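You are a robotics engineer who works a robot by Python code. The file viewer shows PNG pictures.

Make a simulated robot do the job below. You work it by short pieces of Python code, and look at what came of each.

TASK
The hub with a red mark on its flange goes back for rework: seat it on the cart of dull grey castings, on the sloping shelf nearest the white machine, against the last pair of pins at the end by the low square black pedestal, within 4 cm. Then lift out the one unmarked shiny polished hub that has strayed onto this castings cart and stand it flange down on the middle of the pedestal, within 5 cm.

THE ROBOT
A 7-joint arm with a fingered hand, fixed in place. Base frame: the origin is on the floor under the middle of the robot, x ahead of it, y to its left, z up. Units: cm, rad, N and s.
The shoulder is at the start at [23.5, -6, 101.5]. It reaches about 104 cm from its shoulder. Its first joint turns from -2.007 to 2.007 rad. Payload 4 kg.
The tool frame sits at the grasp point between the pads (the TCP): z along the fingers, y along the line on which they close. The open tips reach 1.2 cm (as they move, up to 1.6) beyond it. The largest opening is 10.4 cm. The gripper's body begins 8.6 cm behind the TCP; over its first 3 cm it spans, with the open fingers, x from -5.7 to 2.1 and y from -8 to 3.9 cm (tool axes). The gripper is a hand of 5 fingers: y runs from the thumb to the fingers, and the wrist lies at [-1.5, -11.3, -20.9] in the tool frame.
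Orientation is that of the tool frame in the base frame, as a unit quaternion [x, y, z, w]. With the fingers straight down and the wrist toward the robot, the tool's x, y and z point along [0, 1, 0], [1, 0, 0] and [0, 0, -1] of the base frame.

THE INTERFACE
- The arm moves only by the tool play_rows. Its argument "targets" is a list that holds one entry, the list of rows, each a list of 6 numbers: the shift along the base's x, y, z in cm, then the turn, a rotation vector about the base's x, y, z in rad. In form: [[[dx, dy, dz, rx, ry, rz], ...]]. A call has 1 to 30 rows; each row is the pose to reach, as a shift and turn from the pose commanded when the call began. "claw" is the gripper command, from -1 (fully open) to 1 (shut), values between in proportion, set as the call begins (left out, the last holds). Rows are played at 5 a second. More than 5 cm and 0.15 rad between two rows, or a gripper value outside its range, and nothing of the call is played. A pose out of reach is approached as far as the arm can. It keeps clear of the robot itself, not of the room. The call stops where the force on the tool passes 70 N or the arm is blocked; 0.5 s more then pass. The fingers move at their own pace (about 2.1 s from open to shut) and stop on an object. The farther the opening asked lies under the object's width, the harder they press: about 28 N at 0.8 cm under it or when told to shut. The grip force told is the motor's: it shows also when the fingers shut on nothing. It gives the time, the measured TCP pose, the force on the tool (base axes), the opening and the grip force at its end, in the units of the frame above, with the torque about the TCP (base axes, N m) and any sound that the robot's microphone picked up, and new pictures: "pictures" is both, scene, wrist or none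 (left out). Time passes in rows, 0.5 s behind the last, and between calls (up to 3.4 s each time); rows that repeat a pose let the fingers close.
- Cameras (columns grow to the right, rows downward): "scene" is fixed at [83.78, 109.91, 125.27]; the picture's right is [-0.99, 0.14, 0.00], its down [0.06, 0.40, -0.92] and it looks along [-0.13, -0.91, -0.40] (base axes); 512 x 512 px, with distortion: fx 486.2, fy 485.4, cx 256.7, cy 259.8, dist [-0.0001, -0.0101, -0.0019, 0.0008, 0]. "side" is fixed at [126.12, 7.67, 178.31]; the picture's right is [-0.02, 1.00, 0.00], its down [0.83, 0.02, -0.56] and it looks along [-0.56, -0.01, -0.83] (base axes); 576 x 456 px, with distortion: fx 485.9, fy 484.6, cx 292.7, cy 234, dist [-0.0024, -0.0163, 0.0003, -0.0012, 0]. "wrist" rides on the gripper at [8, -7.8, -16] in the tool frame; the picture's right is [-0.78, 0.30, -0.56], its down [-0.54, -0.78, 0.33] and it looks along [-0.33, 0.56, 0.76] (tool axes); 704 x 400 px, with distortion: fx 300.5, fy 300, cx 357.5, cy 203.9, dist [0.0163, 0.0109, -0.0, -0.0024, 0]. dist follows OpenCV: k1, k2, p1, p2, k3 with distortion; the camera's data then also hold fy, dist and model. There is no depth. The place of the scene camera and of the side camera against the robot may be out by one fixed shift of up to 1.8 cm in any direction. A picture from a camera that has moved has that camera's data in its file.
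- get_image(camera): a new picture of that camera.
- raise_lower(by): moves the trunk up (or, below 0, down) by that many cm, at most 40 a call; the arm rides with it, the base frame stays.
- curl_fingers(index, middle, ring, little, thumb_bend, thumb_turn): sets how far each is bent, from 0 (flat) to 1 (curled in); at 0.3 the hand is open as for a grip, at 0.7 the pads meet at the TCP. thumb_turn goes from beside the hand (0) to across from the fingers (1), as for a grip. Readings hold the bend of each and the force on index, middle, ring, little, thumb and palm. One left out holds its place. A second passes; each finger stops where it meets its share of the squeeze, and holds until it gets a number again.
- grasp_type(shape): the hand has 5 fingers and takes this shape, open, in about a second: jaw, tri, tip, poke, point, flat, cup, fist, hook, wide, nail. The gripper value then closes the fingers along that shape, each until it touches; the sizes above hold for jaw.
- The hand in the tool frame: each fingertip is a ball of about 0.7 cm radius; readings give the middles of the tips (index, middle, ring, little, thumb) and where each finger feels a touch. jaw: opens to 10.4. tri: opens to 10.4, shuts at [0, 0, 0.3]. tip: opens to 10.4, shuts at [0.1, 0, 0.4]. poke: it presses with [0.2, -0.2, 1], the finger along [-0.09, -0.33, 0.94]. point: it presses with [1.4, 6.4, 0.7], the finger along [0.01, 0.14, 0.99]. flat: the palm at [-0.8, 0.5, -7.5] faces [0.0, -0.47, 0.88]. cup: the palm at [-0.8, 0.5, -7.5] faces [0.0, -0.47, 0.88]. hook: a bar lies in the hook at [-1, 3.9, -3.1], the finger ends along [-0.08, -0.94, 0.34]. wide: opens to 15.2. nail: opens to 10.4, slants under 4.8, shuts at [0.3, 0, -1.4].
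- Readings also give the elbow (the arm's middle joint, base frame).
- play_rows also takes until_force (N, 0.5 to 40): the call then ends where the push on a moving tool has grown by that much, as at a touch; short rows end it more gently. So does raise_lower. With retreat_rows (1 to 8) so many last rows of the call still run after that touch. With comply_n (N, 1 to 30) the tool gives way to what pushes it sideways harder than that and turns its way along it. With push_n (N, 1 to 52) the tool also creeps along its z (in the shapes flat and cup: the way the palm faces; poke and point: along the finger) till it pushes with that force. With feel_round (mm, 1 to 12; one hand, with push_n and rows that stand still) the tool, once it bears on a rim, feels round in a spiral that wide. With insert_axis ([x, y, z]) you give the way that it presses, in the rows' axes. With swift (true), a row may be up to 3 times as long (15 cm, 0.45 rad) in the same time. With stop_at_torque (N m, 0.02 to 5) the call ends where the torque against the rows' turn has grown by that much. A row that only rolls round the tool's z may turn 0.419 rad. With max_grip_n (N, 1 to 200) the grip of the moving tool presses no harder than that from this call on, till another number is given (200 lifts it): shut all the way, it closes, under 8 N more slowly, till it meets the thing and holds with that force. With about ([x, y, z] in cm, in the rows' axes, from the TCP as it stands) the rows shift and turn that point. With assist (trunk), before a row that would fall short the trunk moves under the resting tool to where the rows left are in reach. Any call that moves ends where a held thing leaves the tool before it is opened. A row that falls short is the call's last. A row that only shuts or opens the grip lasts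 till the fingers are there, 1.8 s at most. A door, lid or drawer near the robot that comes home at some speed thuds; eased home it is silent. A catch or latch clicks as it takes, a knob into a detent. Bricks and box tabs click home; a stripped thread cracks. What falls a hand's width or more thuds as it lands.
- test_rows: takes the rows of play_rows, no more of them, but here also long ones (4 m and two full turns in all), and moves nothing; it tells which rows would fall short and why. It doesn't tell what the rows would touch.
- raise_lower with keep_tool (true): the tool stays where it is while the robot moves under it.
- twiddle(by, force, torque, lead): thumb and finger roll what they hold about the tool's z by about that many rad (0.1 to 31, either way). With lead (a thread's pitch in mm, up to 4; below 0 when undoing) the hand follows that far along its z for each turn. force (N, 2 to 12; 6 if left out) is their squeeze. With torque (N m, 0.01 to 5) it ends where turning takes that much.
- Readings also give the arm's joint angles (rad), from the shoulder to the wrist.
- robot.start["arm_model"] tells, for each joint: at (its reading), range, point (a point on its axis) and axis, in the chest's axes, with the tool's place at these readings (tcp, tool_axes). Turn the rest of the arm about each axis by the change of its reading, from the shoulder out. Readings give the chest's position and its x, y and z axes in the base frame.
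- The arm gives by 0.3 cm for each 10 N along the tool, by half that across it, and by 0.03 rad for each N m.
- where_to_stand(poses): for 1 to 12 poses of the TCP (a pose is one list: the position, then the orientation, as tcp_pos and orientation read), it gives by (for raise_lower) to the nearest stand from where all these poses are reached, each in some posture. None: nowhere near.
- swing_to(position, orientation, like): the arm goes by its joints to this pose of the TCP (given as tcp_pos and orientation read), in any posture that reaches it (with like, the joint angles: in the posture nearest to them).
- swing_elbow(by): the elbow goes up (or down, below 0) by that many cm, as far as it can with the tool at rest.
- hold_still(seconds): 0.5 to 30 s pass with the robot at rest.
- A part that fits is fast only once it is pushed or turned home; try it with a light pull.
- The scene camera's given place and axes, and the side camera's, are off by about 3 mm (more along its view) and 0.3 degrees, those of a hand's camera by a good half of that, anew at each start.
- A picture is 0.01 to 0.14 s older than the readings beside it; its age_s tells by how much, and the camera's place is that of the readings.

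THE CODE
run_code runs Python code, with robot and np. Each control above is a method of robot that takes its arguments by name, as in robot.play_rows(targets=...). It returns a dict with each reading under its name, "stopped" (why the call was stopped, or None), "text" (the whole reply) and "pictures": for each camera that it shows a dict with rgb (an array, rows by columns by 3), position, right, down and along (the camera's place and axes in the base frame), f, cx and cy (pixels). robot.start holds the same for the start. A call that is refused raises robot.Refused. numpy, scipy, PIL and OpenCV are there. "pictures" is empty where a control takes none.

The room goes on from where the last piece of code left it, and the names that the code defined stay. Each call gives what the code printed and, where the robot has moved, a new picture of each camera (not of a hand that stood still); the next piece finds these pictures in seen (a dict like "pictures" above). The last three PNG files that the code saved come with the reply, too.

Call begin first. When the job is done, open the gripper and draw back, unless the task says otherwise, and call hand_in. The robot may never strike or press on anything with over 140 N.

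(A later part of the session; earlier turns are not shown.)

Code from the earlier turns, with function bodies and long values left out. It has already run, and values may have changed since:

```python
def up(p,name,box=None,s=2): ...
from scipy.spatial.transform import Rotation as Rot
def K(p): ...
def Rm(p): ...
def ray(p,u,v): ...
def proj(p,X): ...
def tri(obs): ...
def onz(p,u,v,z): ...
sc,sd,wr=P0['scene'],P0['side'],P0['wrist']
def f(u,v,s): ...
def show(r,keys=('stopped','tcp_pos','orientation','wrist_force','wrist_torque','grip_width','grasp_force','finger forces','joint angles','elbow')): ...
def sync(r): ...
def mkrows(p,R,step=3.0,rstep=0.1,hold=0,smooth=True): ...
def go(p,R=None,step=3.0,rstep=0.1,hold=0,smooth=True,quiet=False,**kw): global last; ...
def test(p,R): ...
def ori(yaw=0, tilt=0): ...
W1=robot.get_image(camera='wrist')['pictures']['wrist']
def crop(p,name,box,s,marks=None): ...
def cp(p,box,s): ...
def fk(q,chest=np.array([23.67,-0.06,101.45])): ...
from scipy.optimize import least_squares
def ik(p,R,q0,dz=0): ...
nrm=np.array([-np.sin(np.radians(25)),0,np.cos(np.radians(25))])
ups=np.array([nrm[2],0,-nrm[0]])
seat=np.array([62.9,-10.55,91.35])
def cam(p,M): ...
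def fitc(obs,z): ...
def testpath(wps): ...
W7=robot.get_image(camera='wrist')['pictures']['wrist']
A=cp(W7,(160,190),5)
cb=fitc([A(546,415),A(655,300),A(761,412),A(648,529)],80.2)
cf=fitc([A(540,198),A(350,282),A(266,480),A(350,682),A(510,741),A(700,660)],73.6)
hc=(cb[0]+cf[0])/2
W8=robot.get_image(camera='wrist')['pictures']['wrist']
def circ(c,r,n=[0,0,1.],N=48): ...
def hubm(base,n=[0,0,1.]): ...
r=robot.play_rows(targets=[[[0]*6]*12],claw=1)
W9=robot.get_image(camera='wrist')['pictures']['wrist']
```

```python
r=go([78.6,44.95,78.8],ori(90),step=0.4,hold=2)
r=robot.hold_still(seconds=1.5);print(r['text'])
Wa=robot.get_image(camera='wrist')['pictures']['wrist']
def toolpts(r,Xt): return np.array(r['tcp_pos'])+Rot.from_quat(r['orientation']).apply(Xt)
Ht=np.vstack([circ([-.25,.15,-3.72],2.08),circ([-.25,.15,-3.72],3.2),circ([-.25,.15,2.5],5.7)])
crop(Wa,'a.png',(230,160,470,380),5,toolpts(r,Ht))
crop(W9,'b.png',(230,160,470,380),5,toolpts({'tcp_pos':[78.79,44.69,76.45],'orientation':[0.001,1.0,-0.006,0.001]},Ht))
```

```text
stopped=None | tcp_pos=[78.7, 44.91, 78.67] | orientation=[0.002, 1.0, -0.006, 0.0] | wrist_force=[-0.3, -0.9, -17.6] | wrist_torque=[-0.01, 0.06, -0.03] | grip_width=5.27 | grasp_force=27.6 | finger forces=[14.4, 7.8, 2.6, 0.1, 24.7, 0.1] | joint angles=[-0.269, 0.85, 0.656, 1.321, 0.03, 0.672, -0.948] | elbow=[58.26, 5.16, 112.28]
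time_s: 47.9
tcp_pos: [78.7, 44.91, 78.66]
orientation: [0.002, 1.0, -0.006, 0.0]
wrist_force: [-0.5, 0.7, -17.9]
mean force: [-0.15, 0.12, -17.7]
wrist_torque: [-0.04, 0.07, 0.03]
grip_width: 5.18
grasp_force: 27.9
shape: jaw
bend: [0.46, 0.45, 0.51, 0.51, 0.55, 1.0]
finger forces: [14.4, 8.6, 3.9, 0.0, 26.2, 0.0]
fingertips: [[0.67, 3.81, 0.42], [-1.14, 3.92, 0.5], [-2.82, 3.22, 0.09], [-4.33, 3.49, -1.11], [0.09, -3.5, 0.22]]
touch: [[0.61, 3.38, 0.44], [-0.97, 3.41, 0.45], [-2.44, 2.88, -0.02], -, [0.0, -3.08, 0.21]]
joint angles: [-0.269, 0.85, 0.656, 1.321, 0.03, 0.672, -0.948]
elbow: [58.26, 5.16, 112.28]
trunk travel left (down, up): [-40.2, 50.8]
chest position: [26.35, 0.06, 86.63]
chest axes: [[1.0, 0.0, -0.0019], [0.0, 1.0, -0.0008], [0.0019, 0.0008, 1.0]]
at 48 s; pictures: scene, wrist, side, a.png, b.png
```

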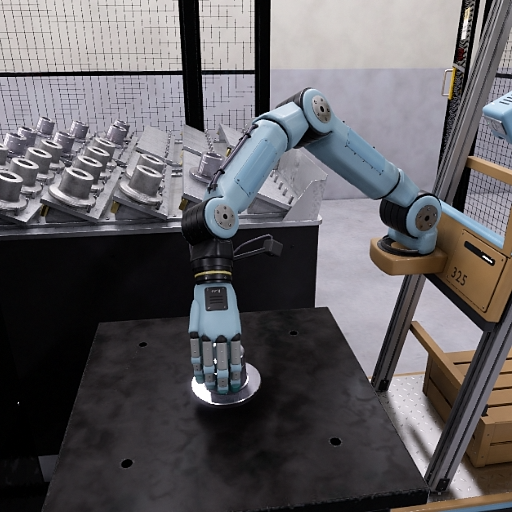

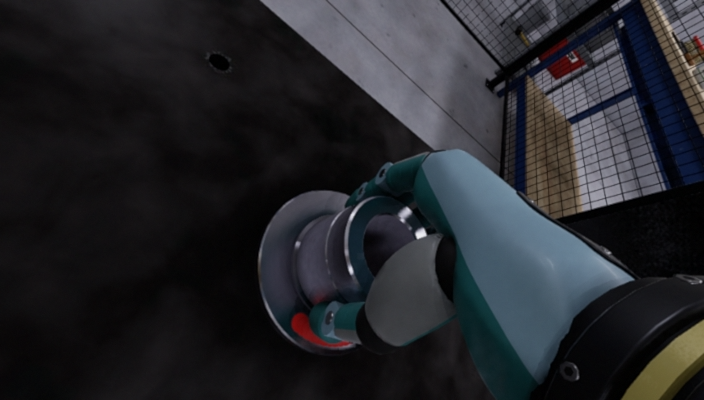

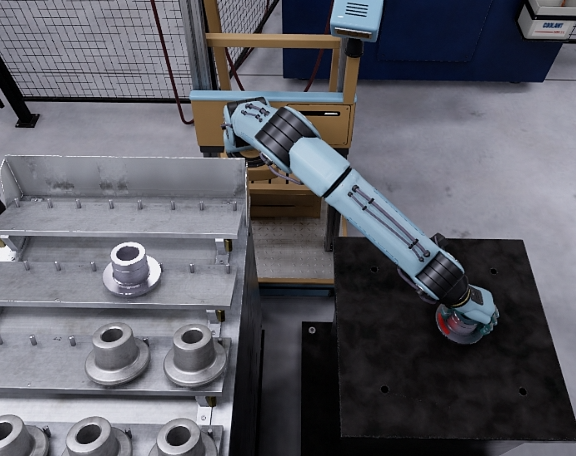

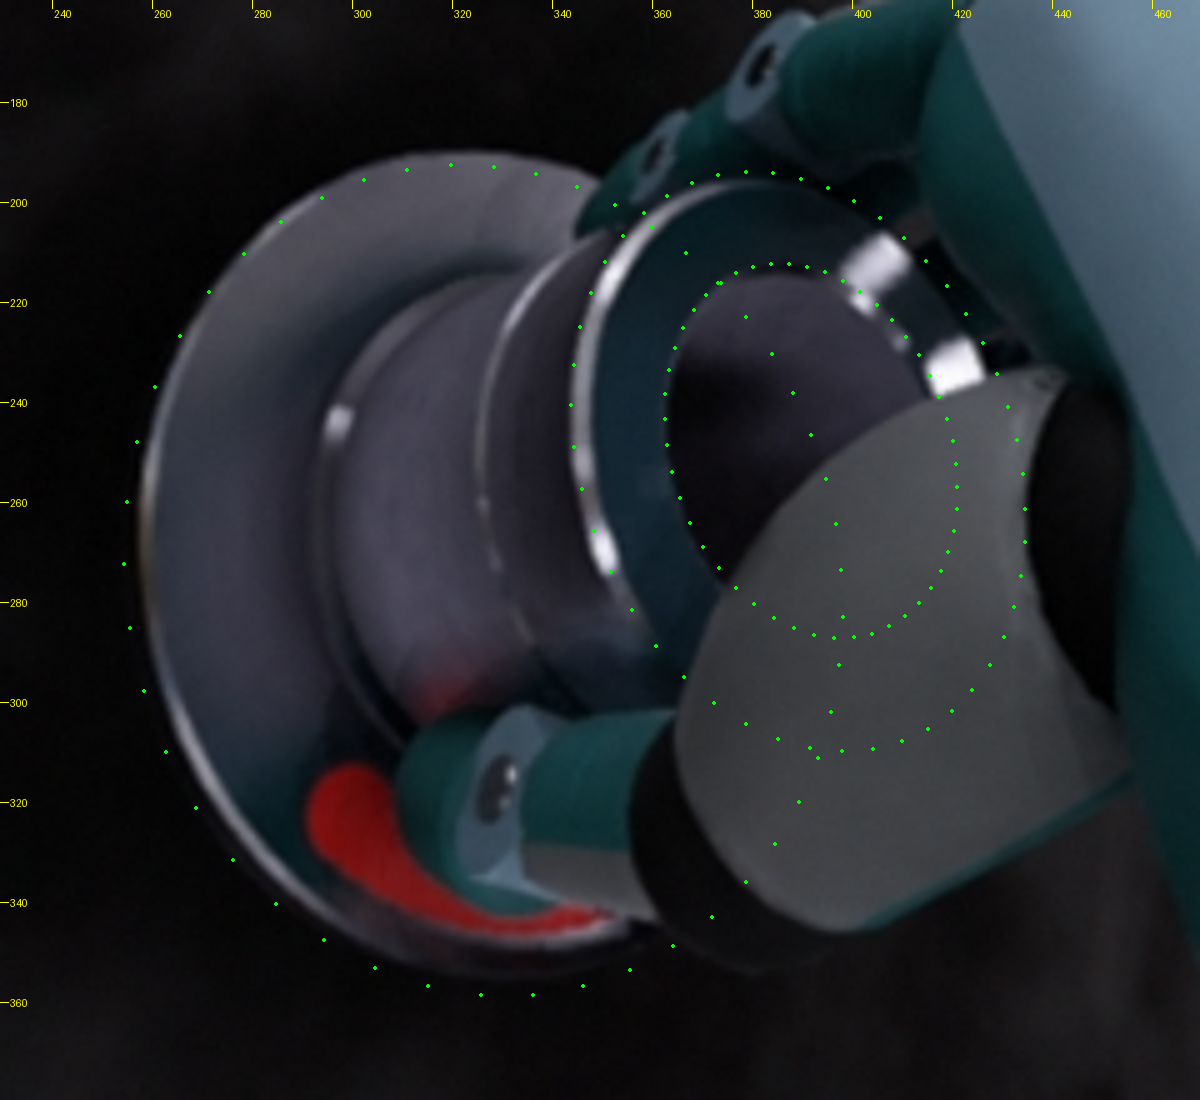

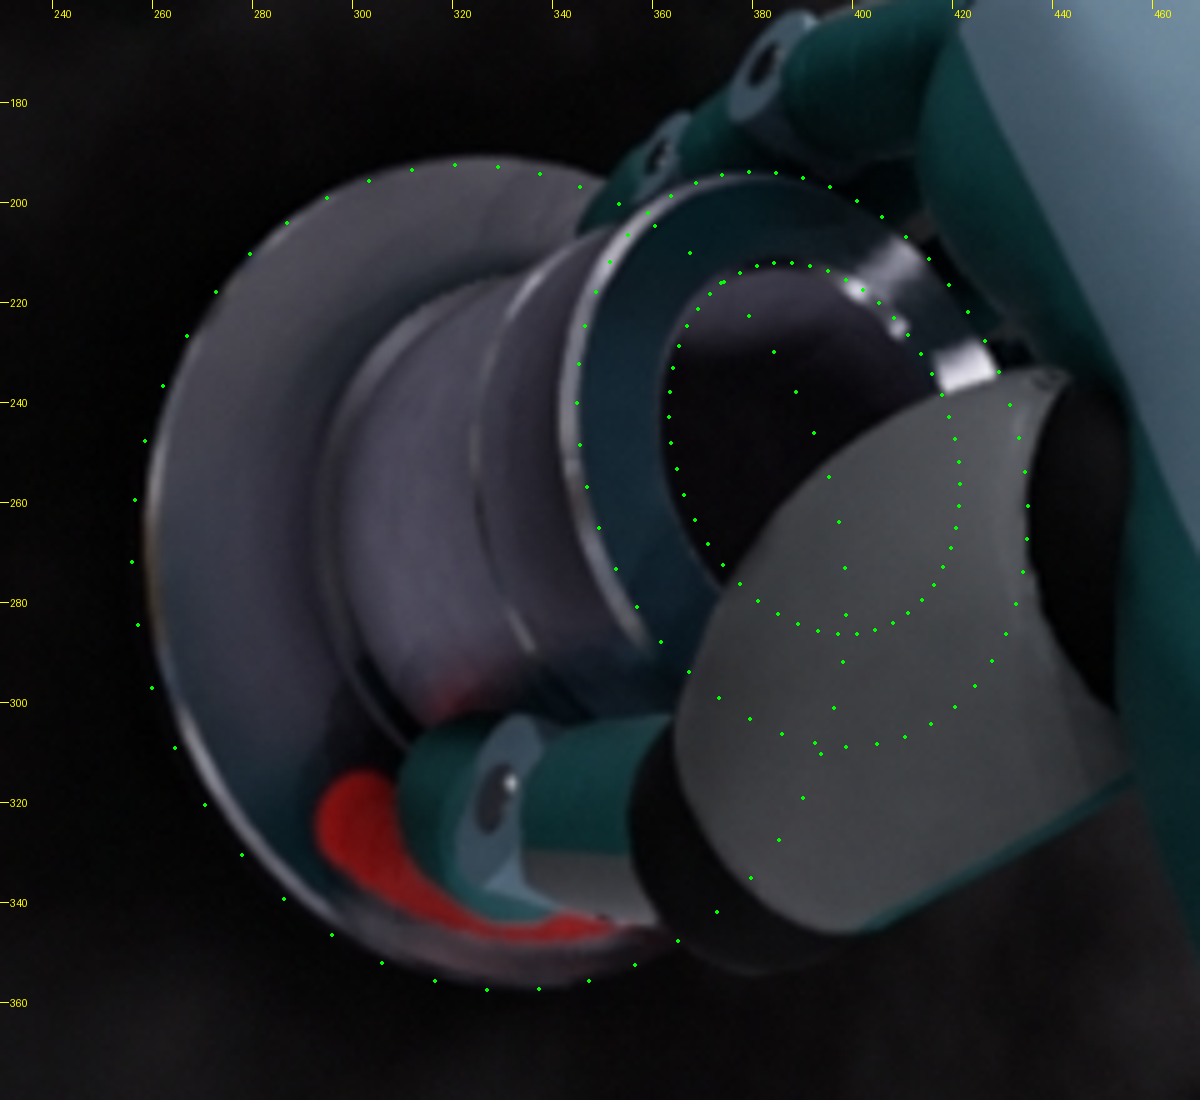

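```python
r=robot.hold_still(seconds=4);show(r)
Wb=robot.get_image(camera='wrist')['pictures']['wrist']
crop(Wb,'a.png',(230,160,470,380),5,toolpts(r,Ht))
r=go([78,44,81],ori(90),step=0.6)
r=go([77,43,81],ori(90,-25),step=0.6,rstep=0.04,hold=2)
r=robot.hold_still(seconds=2);print(r['text'])
Wc=robot.get_image(camera='wrist')['pictures']['wrist']
crop(Wc,'b.png',(230,160,470,380),5,toolpts(r,Ht))
```

```text
stopped=None | tcp_pos=[78.7, 44.91, 78.65] | orientation=[0.003, 1.0, -0.007, -0.001] | wrist_force=[-0.6, -0.3, -17.7] | wrist_torque=[-0.02, 0.12, 0.01] | grip_width=5.2 | grasp_force=27.7 | finger forces=[13.9, 8.7, 4.4, 0.0, 26.6, 0.0] | joint angles=[-0.269, 0.85, 0.656, 1.321, 0.03, 0.674, -0.948] | elbow=[58.26, 5.16, 112.28]
stopped=None | tcp_pos=[78.16, 44.01, 80.83] | orientation=[0.003, 1.0, -0.006, 0.0] | wrist_force=[0.3, 0.7, -17.5] | wrist_torque=[0.0, 0.08, -0.01] | grip_width=5.1 | grasp_force=28.5 | finger forces=[13.7, 8.6, 4.7, 0.0, 26.5, 0.1] | joint angles=[-0.244, 0.805, 0.67, 1.349, 0.04, 0.691, -0.944] | elbow=[57.23, 4.46, 114.08]
stopped=None | tcp_pos=[77.05, 42.95, 80.87] | orientation=[0.003, 0.976, -0.003, 0.216] | wrist_force=[-0.6, -0.3, -17.7] | wrist_torque=[0.0, 0.09, -0.02] | grip_width=5.11 | grasp_force=27.5 | finger forces=[15.5, 7.6, 1.3, 0.0, 24.1, 0.0] | joint angles=[-0.361, 0.593, 0.499, 1.7, -0.122, 0.182, -0.92] | elbow=[50.31, 5.25, 119.71]
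time_s: 59.1
tcp_pos: [77.05, 42.94, 80.87]
orientation: [0.003, 0.976, -0.003, 0.216]
wrist_force: [0.3, 0.5, -18.1]
mean force: [0.0, -0.13, -17.85]
wrist_torque: [-0.01, 0.06, -0.01]
grip_width: 5.11
grasp_force: 28.2
shape: jaw
bend: [0.46, 0.46, 0.52, 0.51, 0.55, 0.97]
finger forces: [15.4, 7.6, 1.4, 0.0, 24.0, 0.1]
fingertips: [[0.86, 3.81, 0.43], [-1.12, 3.78, 0.43], [-2.83, 3.08, 0.05], [-4.33, 3.49, -1.11], [0.6, -3.49, 0.36]]
touch: [[0.72, 3.5, 0.46], [-1.09, 3.47, 0.45], [-2.35, 2.69, 0.05], -, [0.52, -3.05, 0.4]]
joint angles: [-0.361, 0.593, 0.499, 1.7, -0.122, 0.183, -0.92]
elbow: [50.31, 5.25, 119.71]
trunk travel left (down, up): [-40.2, 50.8]
chest position: [26.34, 0.06, 86.64]
chest axes: [[1.0, 0.0, -0.0017], [0.0, 1.0, -0.0008], [0.0017, 0.0008, 1.0]]
at 59 s; pictures: scene, wrist, side, a.png, b.png
```

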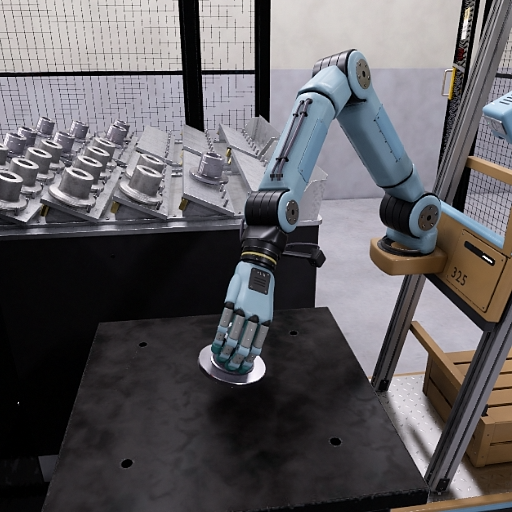

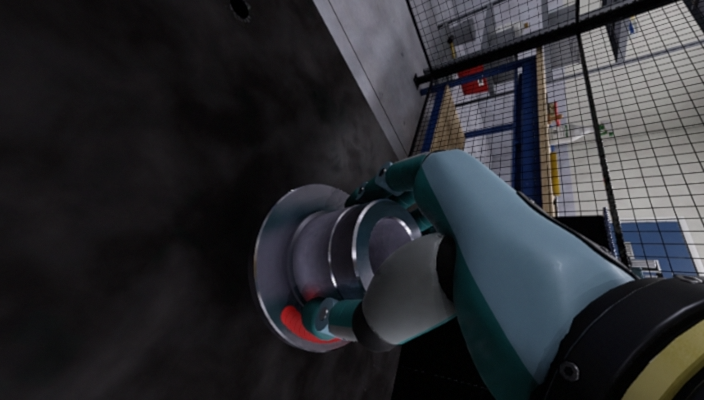

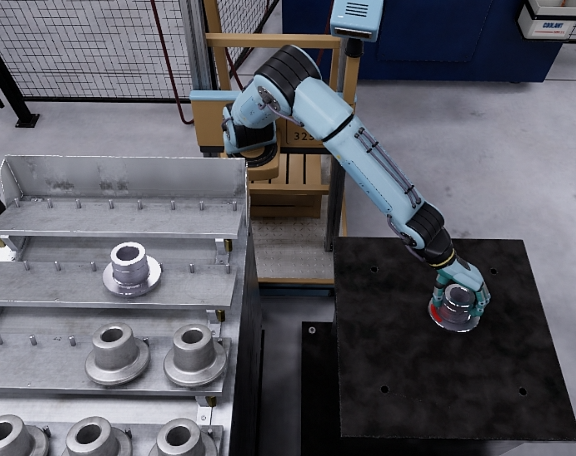

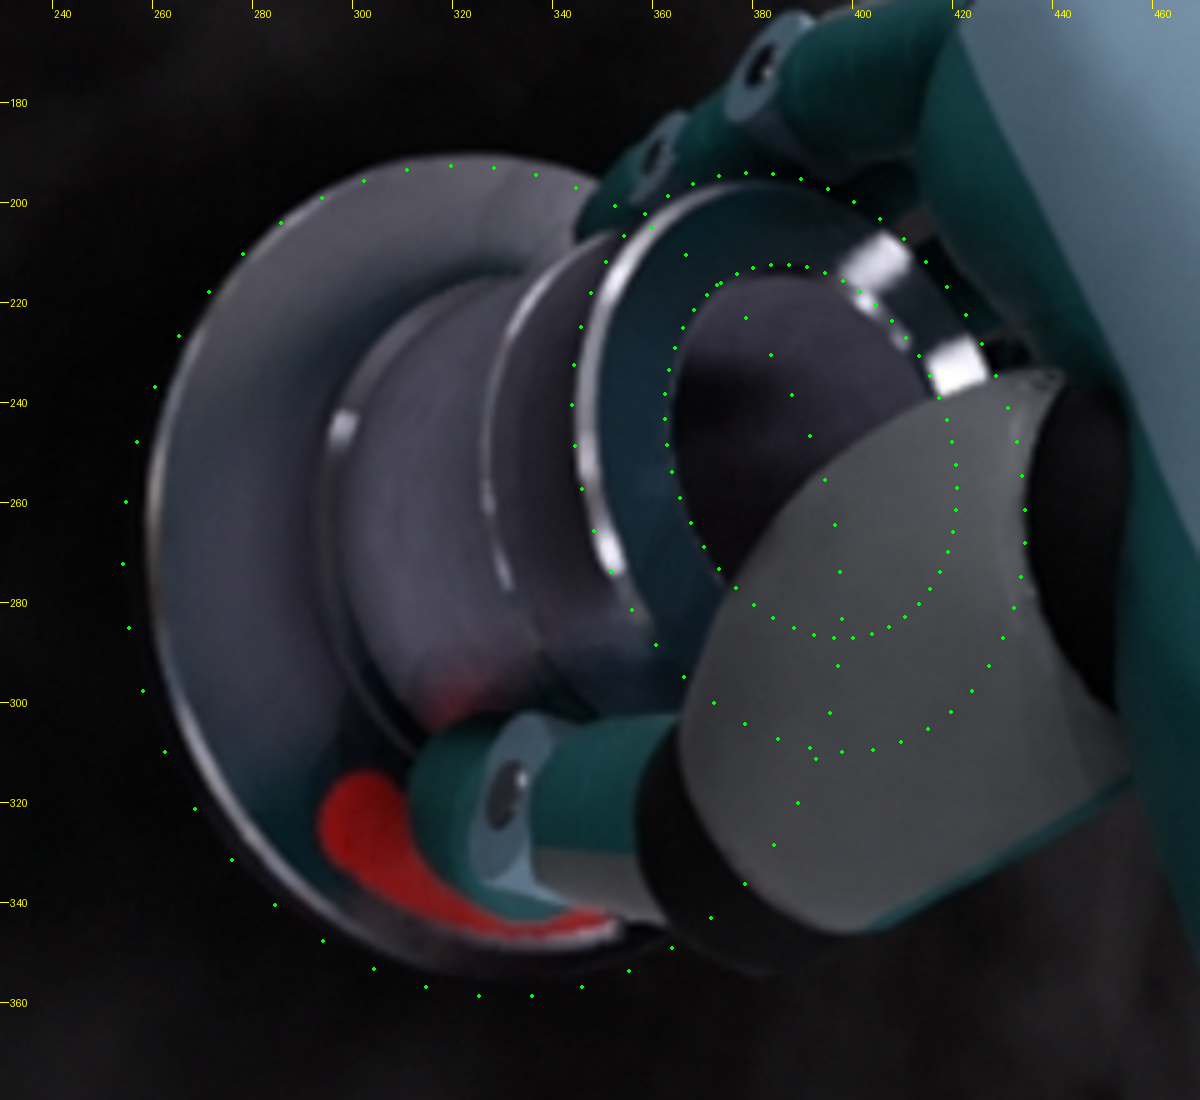

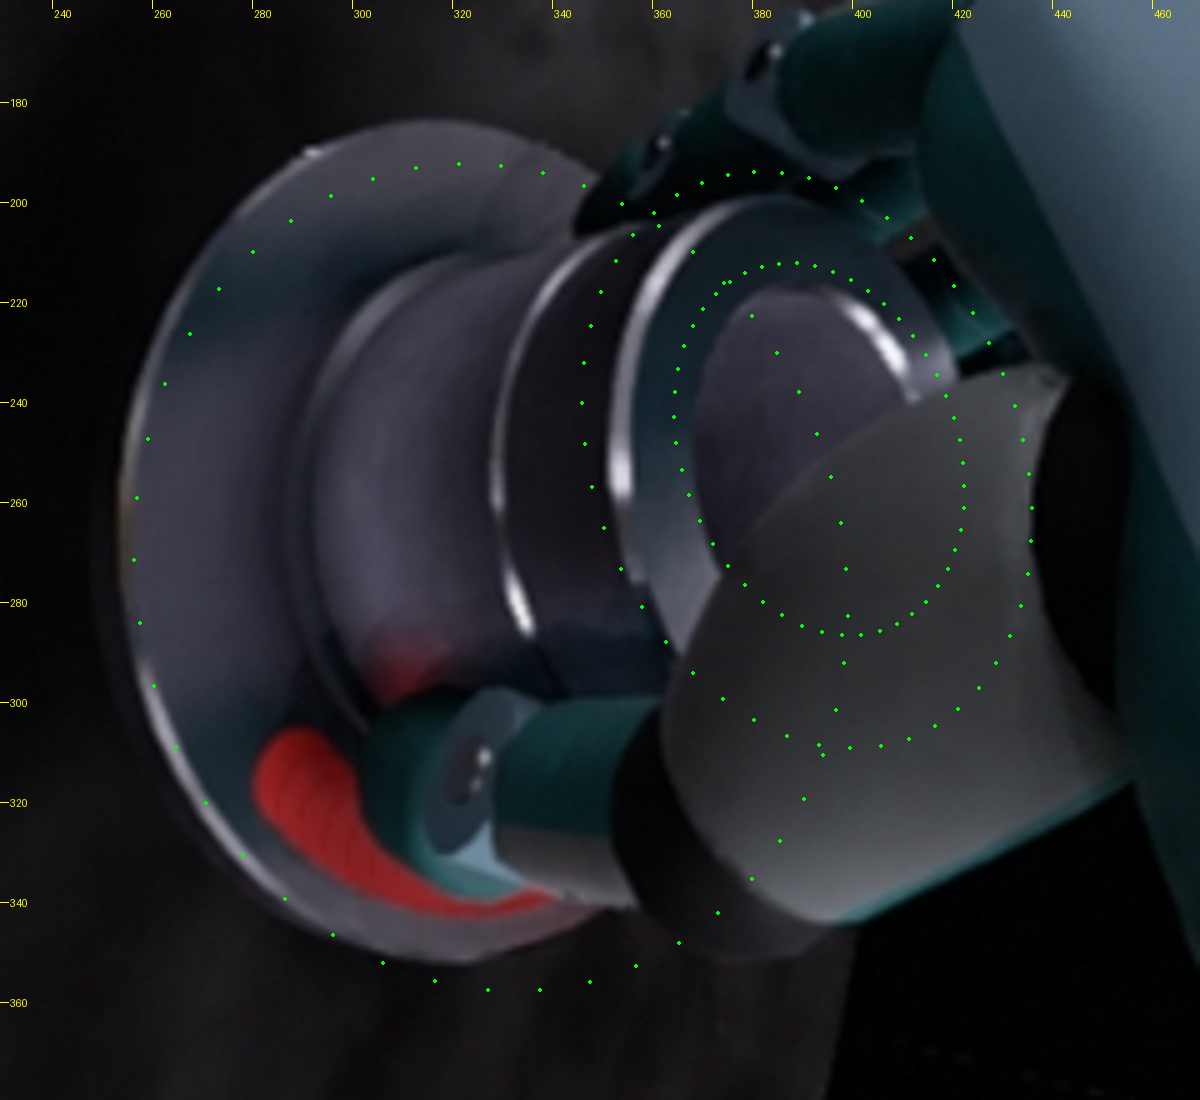

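```python
def fithub(groups,x0):
    # groups: list of (obs list, height above base, radius); x0=(base xyz, rx, ry)
    def nn(x): return Rot.from_rotvec([x[3],x[4],0]).apply([0,0,1])
    def res(x):
        out=[]
        for obs,h,rad in groups:
            for o in obs:
                uv=proj(o[0],circ(x[:3]+nn(x)*h,rad,nn(x),360))
                a=uv;b=np.roll(uv,-1,0);d=b-a;pp=np.array(o[1:])
                t=np.clip(((pp-a)*d).sum(1)/(d*d).sum(1),0,1);e=a+d*t[:,None]-pp;i=np.argmin((e**2).sum(1))
                out.append((d[i,0]*e[i,1]-d[i,1]*e[i,0])/np.linalg.norm(d[i]))
        return np.array(out)
    s=least_squares(res,np.array(x0,float),diff_step=None,x_scale=[1,1,1,.2,.2]);return s.x[:3],nn(s.x),np.sqrt(np.mean(s.fun**2))
A=cp(W9,(230,160),5)
g9=lambda hf:[([A(480,156),A(280,225),A(175,400),A(150,560),A(195,745),A(320,905)],hf,5.7),([A(750,174),A(608,262),A(567,410),A(590,555),A(642,645),A(900,235)],7.5,3.2),([A(780,269),A(690,310),A(660,420),A(690,540)],7.5,2.08)]
for hf in(.9,1.1,1.3): print(hf,fithub(g9(hf),[79,45,72.7,0,0]))
A=cp(Wc,(230,160),5)
gc=[([A(440,120),A(240,212),A(148,380),A(126,540),A(165,730),A(270,885)],1.1,5.7),([A(770,195),A(665,262),A(620,420),A(638,575),A(920,310)],7.5,3.2),([A(790,288),A(712,345),A(693,450),A(715,560)],7.5,2.08)]
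b,n,e=fithub(gc,[78,43,77,0,-.3]);print(b,n,e,np.degrees(np.arctan2(-n[0],n[2])))
r=robot.hold_still(seconds=5);print(r['text'])
Wd=robot.get_image(camera='wrist')['pictures']['wrist']
def hubm(base,n=[0,0,1.]):
    n=np.array(n,float);base=np.array(base,float)
    return np.vstack([circ(base+n*7.5,2.08,n),circ(base+n*7.5,3.2,n),circ(base+n*1.1,5.7,n)])
crop(Wd,'a.png',(230,160,470,380),5,hubm(b,n))
```

```text
0.9 (array([79.29, 45.28, 72.5 ]), array([-0.03, -0.05,  1.  ]), np.float64(0.8143930767810104))
1.1 (array([79.26, 45.22, 72.5 ]), array([-0.02, -0.04,  1.  ]), np.float64(0.6781657138447221))
1.3 (array([79.24, 45.16, 72.51]), array([-0.02, -0.04,  1.  ]), np.float64(0.5638637505926671))
[78.64 43.6  76.49] [-0.26 -0.03  0.97] 1.2999206610607665 15.016423592957395
time_s: 64.1
tcp_pos: [77.05, 42.94, 80.87]
orientation: [0.003, 0.976, -0.003, 0.216]
wrist_force: [0.3, -0.2, -17.1]
mean force: [-0.02, -0.01, -17.83]
wrist_torque: [-0.04, 0.12, -0.01]
grip_width: 5.11
grasp_force: 27.6
shape: jaw
bend: [0.46, 0.46, 0.52, 0.51, 0.55, 0.97]
finger forces: [15.5, 7.6, 1.4, 0.1, 24.1, 0.1]
fingertips: [[0.86, 3.81, 0.43], [-1.12, 3.78, 0.43], [-2.83, 3.08, 0.05], [-4.33, 3.49, -1.11], [0.6, -3.49, 0.36]]
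touch: [[0.61, 3.48, 0.47], [-1.0, 3.45, 0.38], [-2.35, 2.74, -0.02], -, [0.49, -3.12, 0.35]]
joint angles: [-0.361, 0.593, 0.499, 1.7, -0.122, 0.183, -0.92]
elbow: [50.31, 5.25, 119.71]
trunk travel left (down, up): [-40.2, 50.8]
chest position: [26.34, 0.06, 86.64]
chest axes: [[1.0, 0.0, -0.0017], [0.0, 1.0, -0.0008], [0.0017, 0.0008, 1.0]]
at 64 s; pictures: scene, wrist, side, a.png
```

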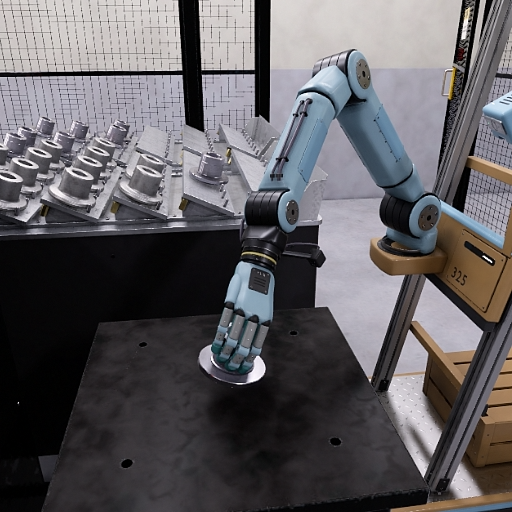

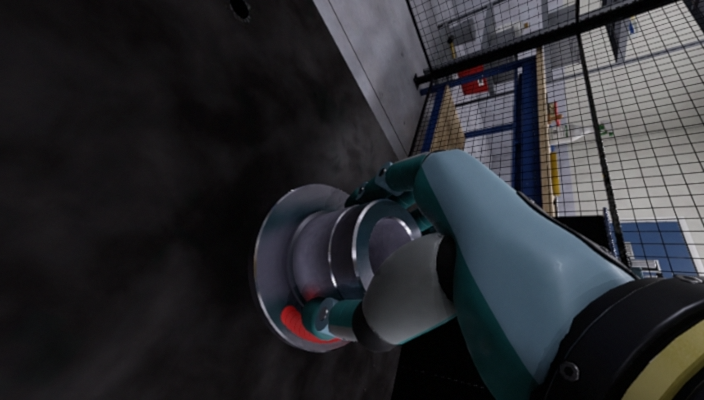

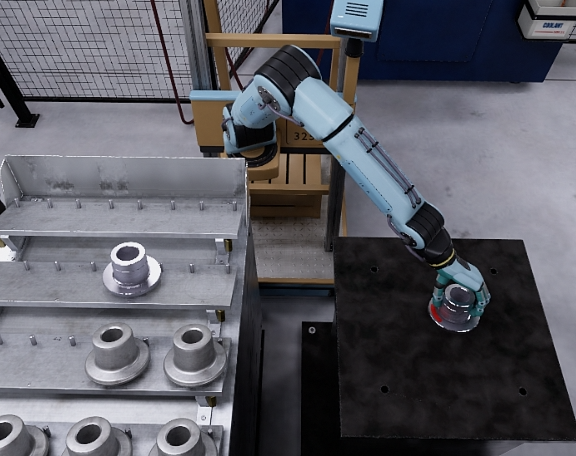

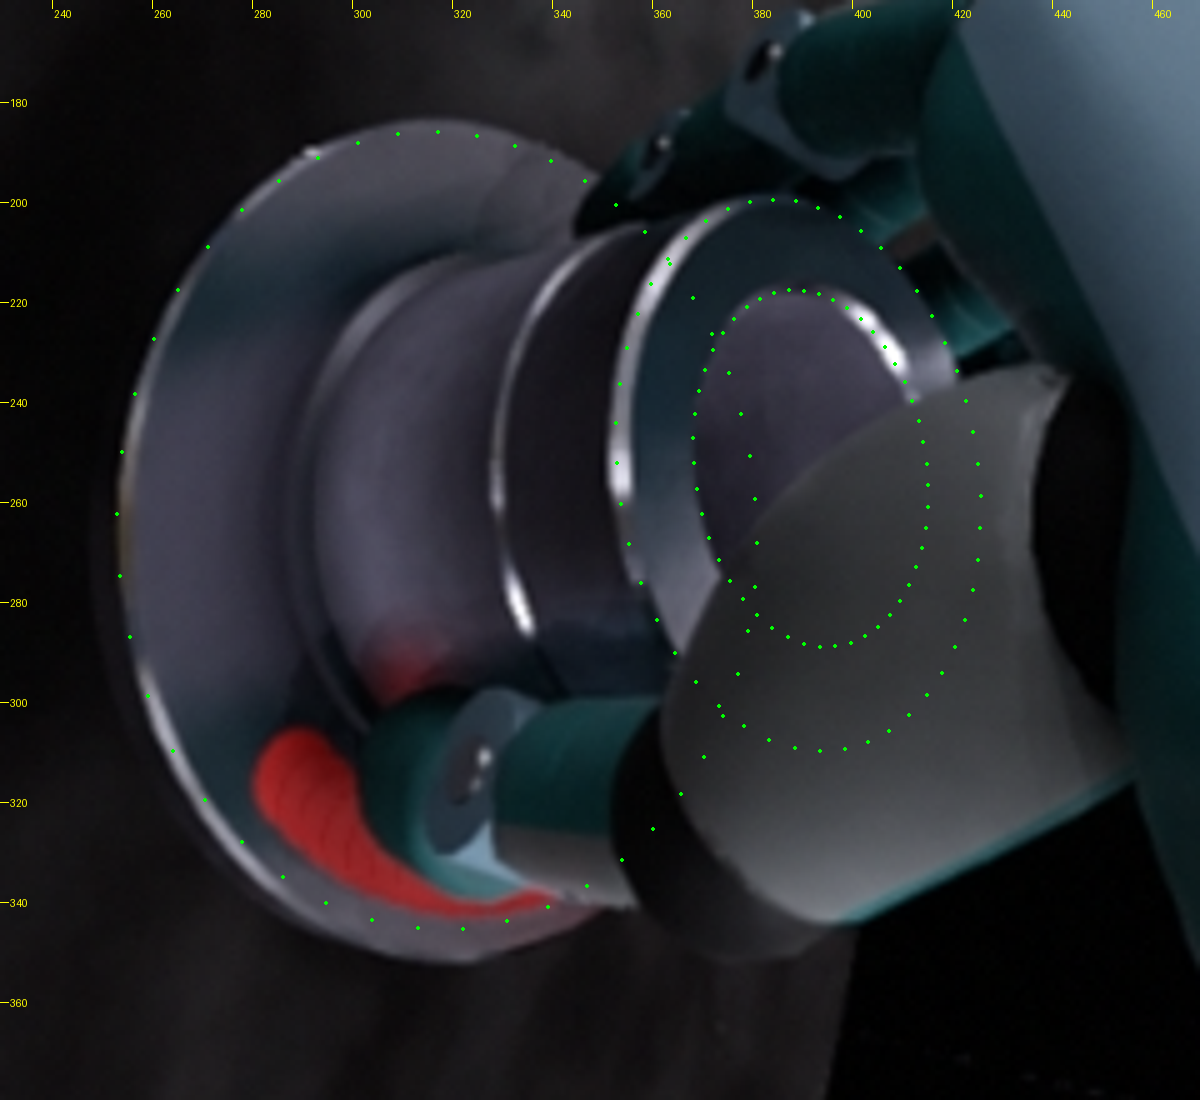

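```python
r=go([77,42,83],ori(90,-10),step=0.8,rstep=0.04)
r=go([74,33,105],ori(90,-10),step=1.4)
print(r['touch'] if 'touch' in r else '')
testpath([([68,10,105],ori(90,-10)),([63,-10.5,104],ori(90,-12)),([62,-10.5,100],ori(90,-28)),([61.5,-10.5,95],ori(90,-28))])
```

```text
stopped=None | tcp_pos=[77.27, 42.0, 82.85] | orientation=[0.002, 0.996, -0.004, 0.089] | wrist_force=[0.5, -0.1, -17.3] | wrist_torque=[0.01, 0.02, -0.03] | grip_width=5.1 | grasp_force=27.5 | finger forces=[14.8, 8.1, 1.8, 0.0, 23.8, 0.0] | joint angles=[-0.211, 0.672, 0.672, 1.534, -0.01, 0.506, -0.963] | elbow=[53.54, 2.44, 118.03]
stopped=None | tcp_pos=[74.24, 32.93, 104.86] | orientation=[0.001, 0.996, -0.005, 0.088] | wrist_force=[-1.0, 0.7, -18.5] | wrist_torque=[-0.04, 0.01, -0.01] | grip_width=5.1 | grasp_force=28.4 | finger forces=[14.5, 8.3, 2.0, 0.0, 23.7, 0.0] | joint angles=[0.038, 0.361, 0.819, 1.41, 0.152, 0.948, -1.009] | elbow=[43.94, -3.8, 125.38]
[[0.61, 3.45, 0.48], [-1.05, 3.41, 0.4], [-2.51, 2.82, 0.03], None, [0.4, -2.93, 0.35]]
every row is in reach
fingertips at the last pose, as now bent (base frame): [[61.1, -6.8, 94.2], [63.0, -6.7, 95.0], [64.1, -7.4, 96.2], [64.9, -7.2, 98.0], [61.3, -14.1, 94.4]]
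at 71 s; pictures: scene, wrist, side
```

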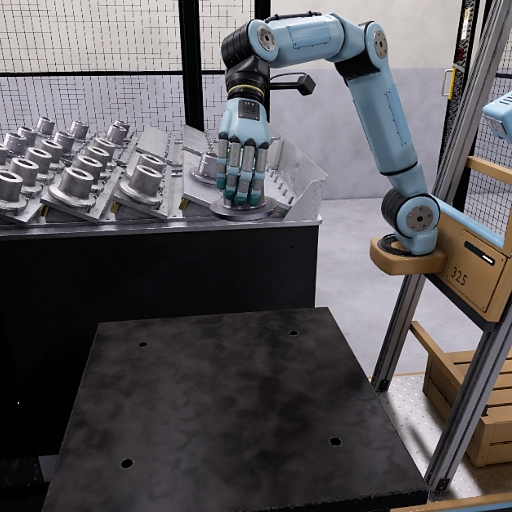

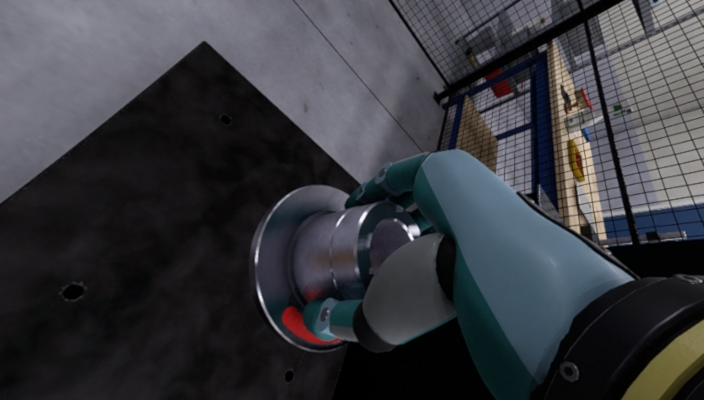

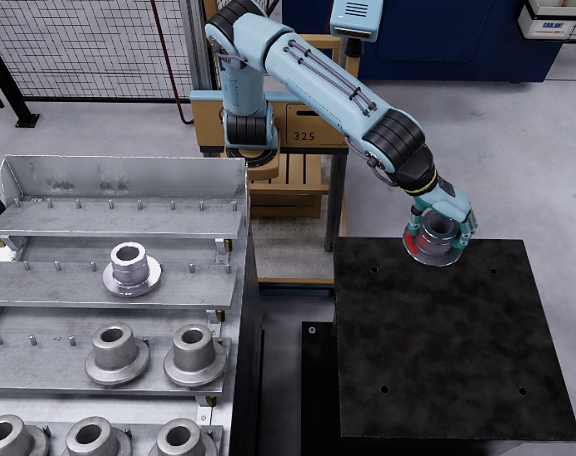

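```python
r=go([68,10,105],ori(90,-10),step=1.5)
r=go([63,-10.5,104],ori(90,-12),step=1.3,hold=1)
print(r['text'])
```

```text
stopped=None | tcp_pos=[68.06, 10.02, 104.88] | orientation=[0.001, 0.996, -0.004, 0.088] | wrist_force=[0.0, -0.6, -16.7] | wrist_torque=[-0.02, 0.01, -0.03] | grip_width=5.1 | grasp_force=28.2 | finger forces=[14.2, 8.2, 2.2, 0.1, 23.7, 0.1] | joint angles=[0.609, -0.059, 0.693, 1.81, 0.705, 1.229, -1.735] | elbow=[27.99, -4.04, 129.43]
stopped=None | tcp_pos=[63.22, -10.45, 103.61] | orientation=[0.002, 0.994, -0.004, 0.105] | wrist_force=[-0.1, -0.1, -17.7] | wrist_torque=[-0.04, 0.09, 0.06] | grip_width=5.11 | grasp_force=27.8 | finger forces=[14.1, 7.9, 3.8, 0.1, 24.2, 0.1] | joint angles=[0.771, -0.105, 0.307, 1.897, 0.688, 1.511, -2.208] | elbow=[26.73, -4.41, 129.4]
time_s: 80.3
tcp_pos: [63.22, -10.45, 103.61]
orientation: [0.002, 0.994, -0.004, 0.105]
wrist_force: [-0.1, -0.1, -17.7]
wrist_torque: [-0.04, 0.09, 0.06]
grip_width: 5.11
grasp_force: 27.8
shape: jaw
bend: [0.46, 0.45, 0.52, 0.51, 0.55, 0.97]
finger forces: [14.1, 7.9, 3.8, 0.1, 24.2, 0.1]
fingertips: [[0.86, 3.81, 0.43], [-1.22, 3.88, 0.5], [-2.78, 3.22, -0.03], [-4.33, 3.49, -1.11], [0.5, -3.51, 0.37]]
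touch: [[0.67, 3.38, 0.48], [-1.15, 3.47, 0.39], [-2.53, 2.87, -0.23], -, [0.47, -3.16, 0.35]]
joint angles: [0.771, -0.105, 0.307, 1.897, 0.688, 1.511, -2.208]
elbow: [26.73, -4.41, 129.4]
joints allow a turn about the tool's z of: [0.698, -1.222]
trunk travel left (down, up): [-40.2, 50.8]
chest position: [26.31, -0.04, 86.65]
chest axes: [[1.0, 0.0, -0.0014], [0.0, 1.0, 0.0004], [0.0014, -0.0004, 1.0]]
at 80 s; pictures: scene, wrist, side
```

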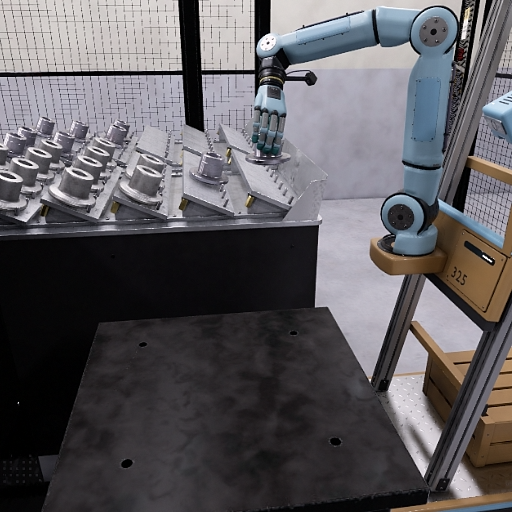

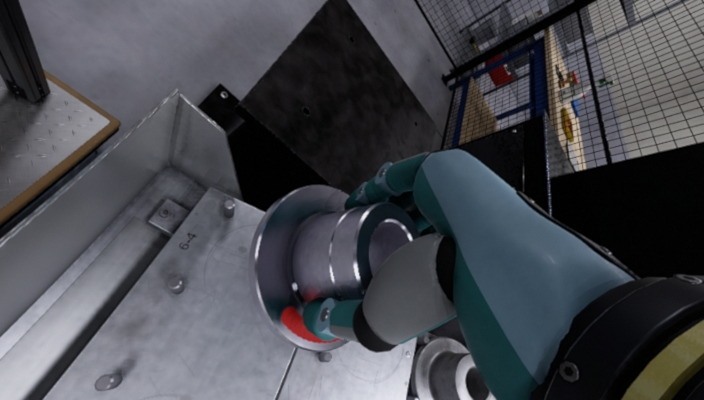

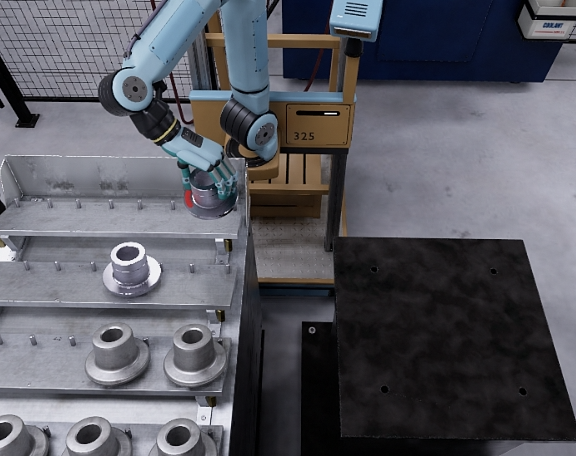

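```python
r=go([62.0,-10.7,100],ori(90,-28),step=0.6,rstep=0.03,hold=2)
print(r['text'])
We=robot.get_image(camera='wrist')['pictures']['wrist']
pins=np.array([[58.5,-6.75,89.35],[58.5,-14.35,89.35],[58.5,-20.9,89.35]])
pm=np.vstack([pins,pins+nrm*2.1,circ(seat,5.75,nrm)])
crop(We,'a.png',(150,150,450,390),4,pm)
Se=robot.get_image(camera='scene')['pictures']['scene']
crop(Se,'b.png',(210,110,340,230),8)
```

```text
stopped=None | tcp_pos=[62.19, -10.84, 100.03] | orientation=[0.002, 0.97, -0.005, 0.242] | wrist_force=[0.4, 0.4, -17.2] | wrist_torque=[-0.03, 0.09, 0.05] | grip_width=5.11 | grasp_force=27.6 | finger forces=[15.1, 7.2, 3.1, 0.1, 24.2, 0.1] | joint angles=[0.831, -0.222, 0.25, 2.15, 0.867, 1.34, -2.592] | elbow=[23.2, -1.05, 129.14]
time_s: 83.4
tcp_pos: [62.19, -10.84, 100.03]
orientation: [0.002, 0.97, -0.005, 0.242]
wrist_force: [0.4, 0.4, -17.2]
mean force: [0.14, -0.3, -18.06]
wrist_torque: [-0.03, 0.09, 0.05]
grip_width: 5.11
grasp_force: 27.6
shape: jaw
bend: [0.46, 0.46, 0.52, 0.51, 0.55, 0.97]
finger forces: [15.1, 7.2, 3.1, 0.1, 24.2, 0.1]
fingertips: [[0.86, 3.81, 0.43], [-1.25, 3.79, 0.57], [-2.78, 3.22, -0.03], [-4.33, 3.49, -1.11], [0.67, -3.58, 0.24]]
touch: [[0.72, 3.36, 0.5], [-1.07, 3.37, 0.33], [-2.39, 2.83, -0.03], -, [0.52, -3.16, 0.36]]
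joint angles: [0.831, -0.222, 0.25, 2.15, 0.867, 1.34, -2.592]
elbow: [23.2, -1.05, 129.14]
joints allow a turn about the tool's z of: [0.524, -1.047]
trunk travel left (down, up): [-40.2, 50.8]
chest position: [26.3, -0.04, 86.63]
chest axes: [[1.0, 0.0, -0.0013], [0.0, 1.0, 0.0003], [0.0013, -0.0003, 1.0]]
at 83 s; pictures: scene, wrist, side, a.png, b.png
```

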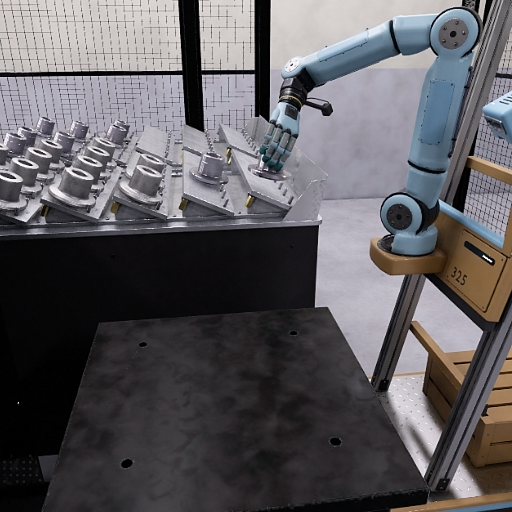

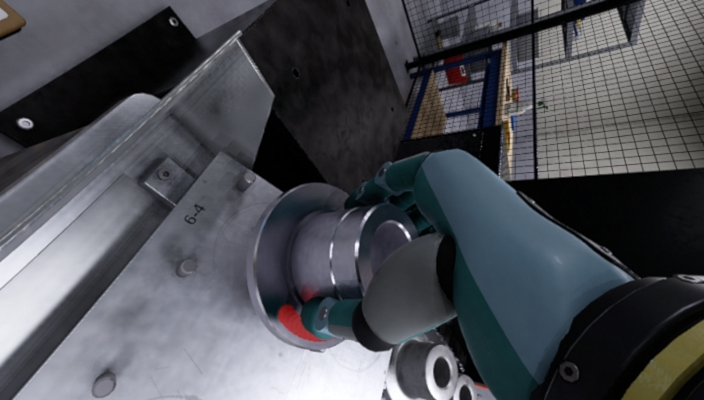

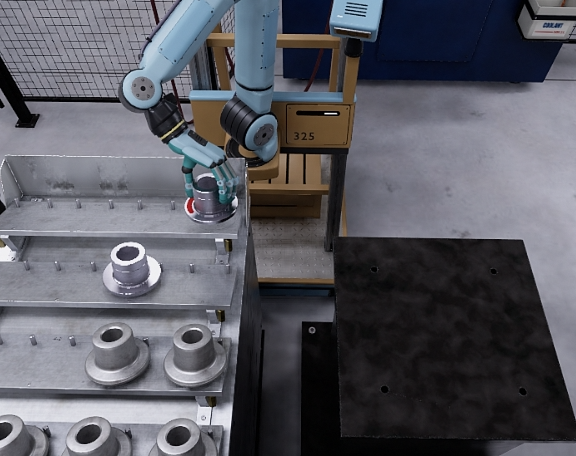

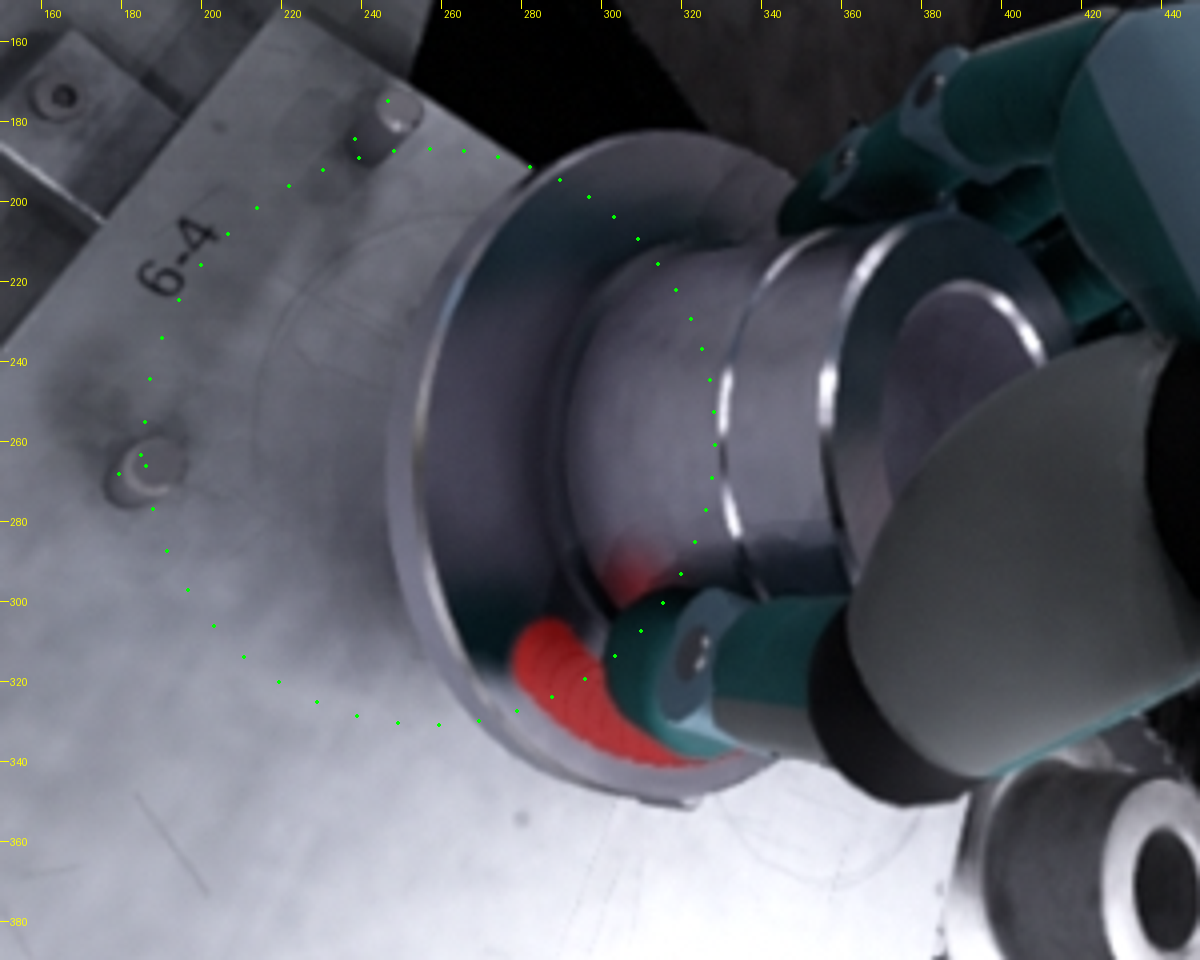

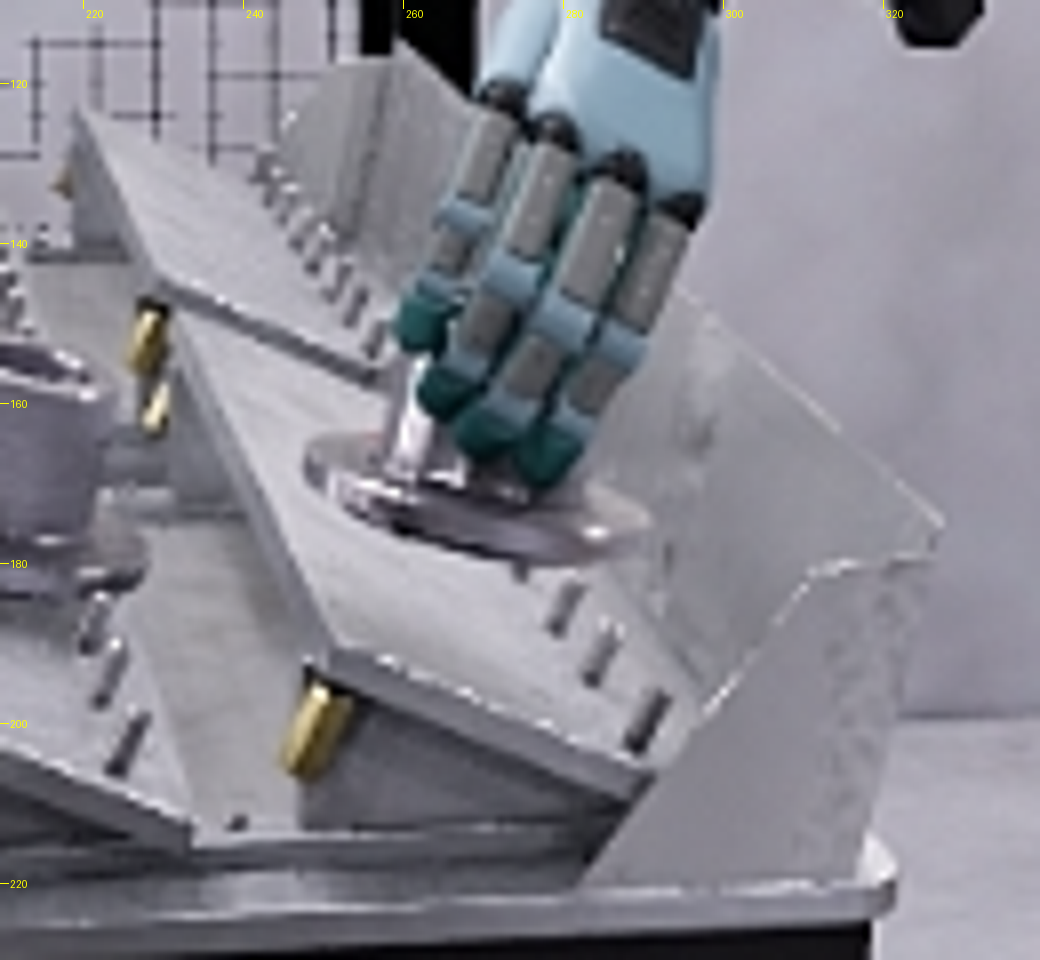

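```python
A=cp(We,(150,150),4);A1=cp(W1,(70,160),5);B=cp(wr,(0,130),5)
print('Btop',tri([A(156,467),A1(646,1031),B(112,968)]))
print('Bbase',tri([A(132,480),A1(657,978),B(190,922)]))
print('Atop',tri([A(401,108),A1(232,885)]),'Abase',tri([A(370,143),A1(277,840)]))
print('corner',tri([A(288,10),A1(72,950)]))
g=[([A(660,129),A(560,160),A(470,262),A(425,380),A(418,490),A(440,620),A(490,710),A(600,775)],1.1,5.8),([A(940,212),A(865,262),A(830,370),A(828,450),A(845,560),A(1050,285)],7.5,3.2),([A(965,284),A(905,325),A(881,420),A(890,505),A(1030,335)],7.5,2.08)]
b,n,e=fithub(g,[63.5,-10.3,96,0,-.3]);print(b,n,e,np.degrees(np.arctan2(-n[0],n[2])))
Sd=seen['side'];off=np.array([0,.3,.95])
crop(Se,'a.png',(210,110,340,230),8,np.vstack([hubm(b-off,n),pins-off,pins-off+nrm*2.1]))
crop(Sd,'b.png',(160,150,270,260),9,np.vstack([hubm(b-off,n),pins-off,pins-off+nrm*2.1]))
fl=circ(b,5.8,n);print('height over shelf',((fl-seat)@nrm).min(),((fl-seat)@nrm).max(),'uphill',(b-seat)@ups)
```

```text
Btop (array([ 57.64, -14.38,  91.69]), array([0.1 , 0.11, 0.05]))
Bbase (array([ 58.54, -14.36,  89.68]), array([0.04, 0.12, 0.09]))
Atop (array([57.62, -6.84, 91.67]), array([0.09, 0.09])) Abase (array([58.44, -6.91, 90.  ]), array([0.05, 0.05]))
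corner (array([56.  , -5.31, 88.8 ]), array([0.13, 0.13]))
[ 64.06 -10.19  95.64] [-0.27 -0.05  0.96] 1.259435362502792 15.512389771508586
height over shelf 2.3971789203015152 4.397360309018084 uphill 2.8679423487520137
at 83 s; pictures: a.png, b.png
```

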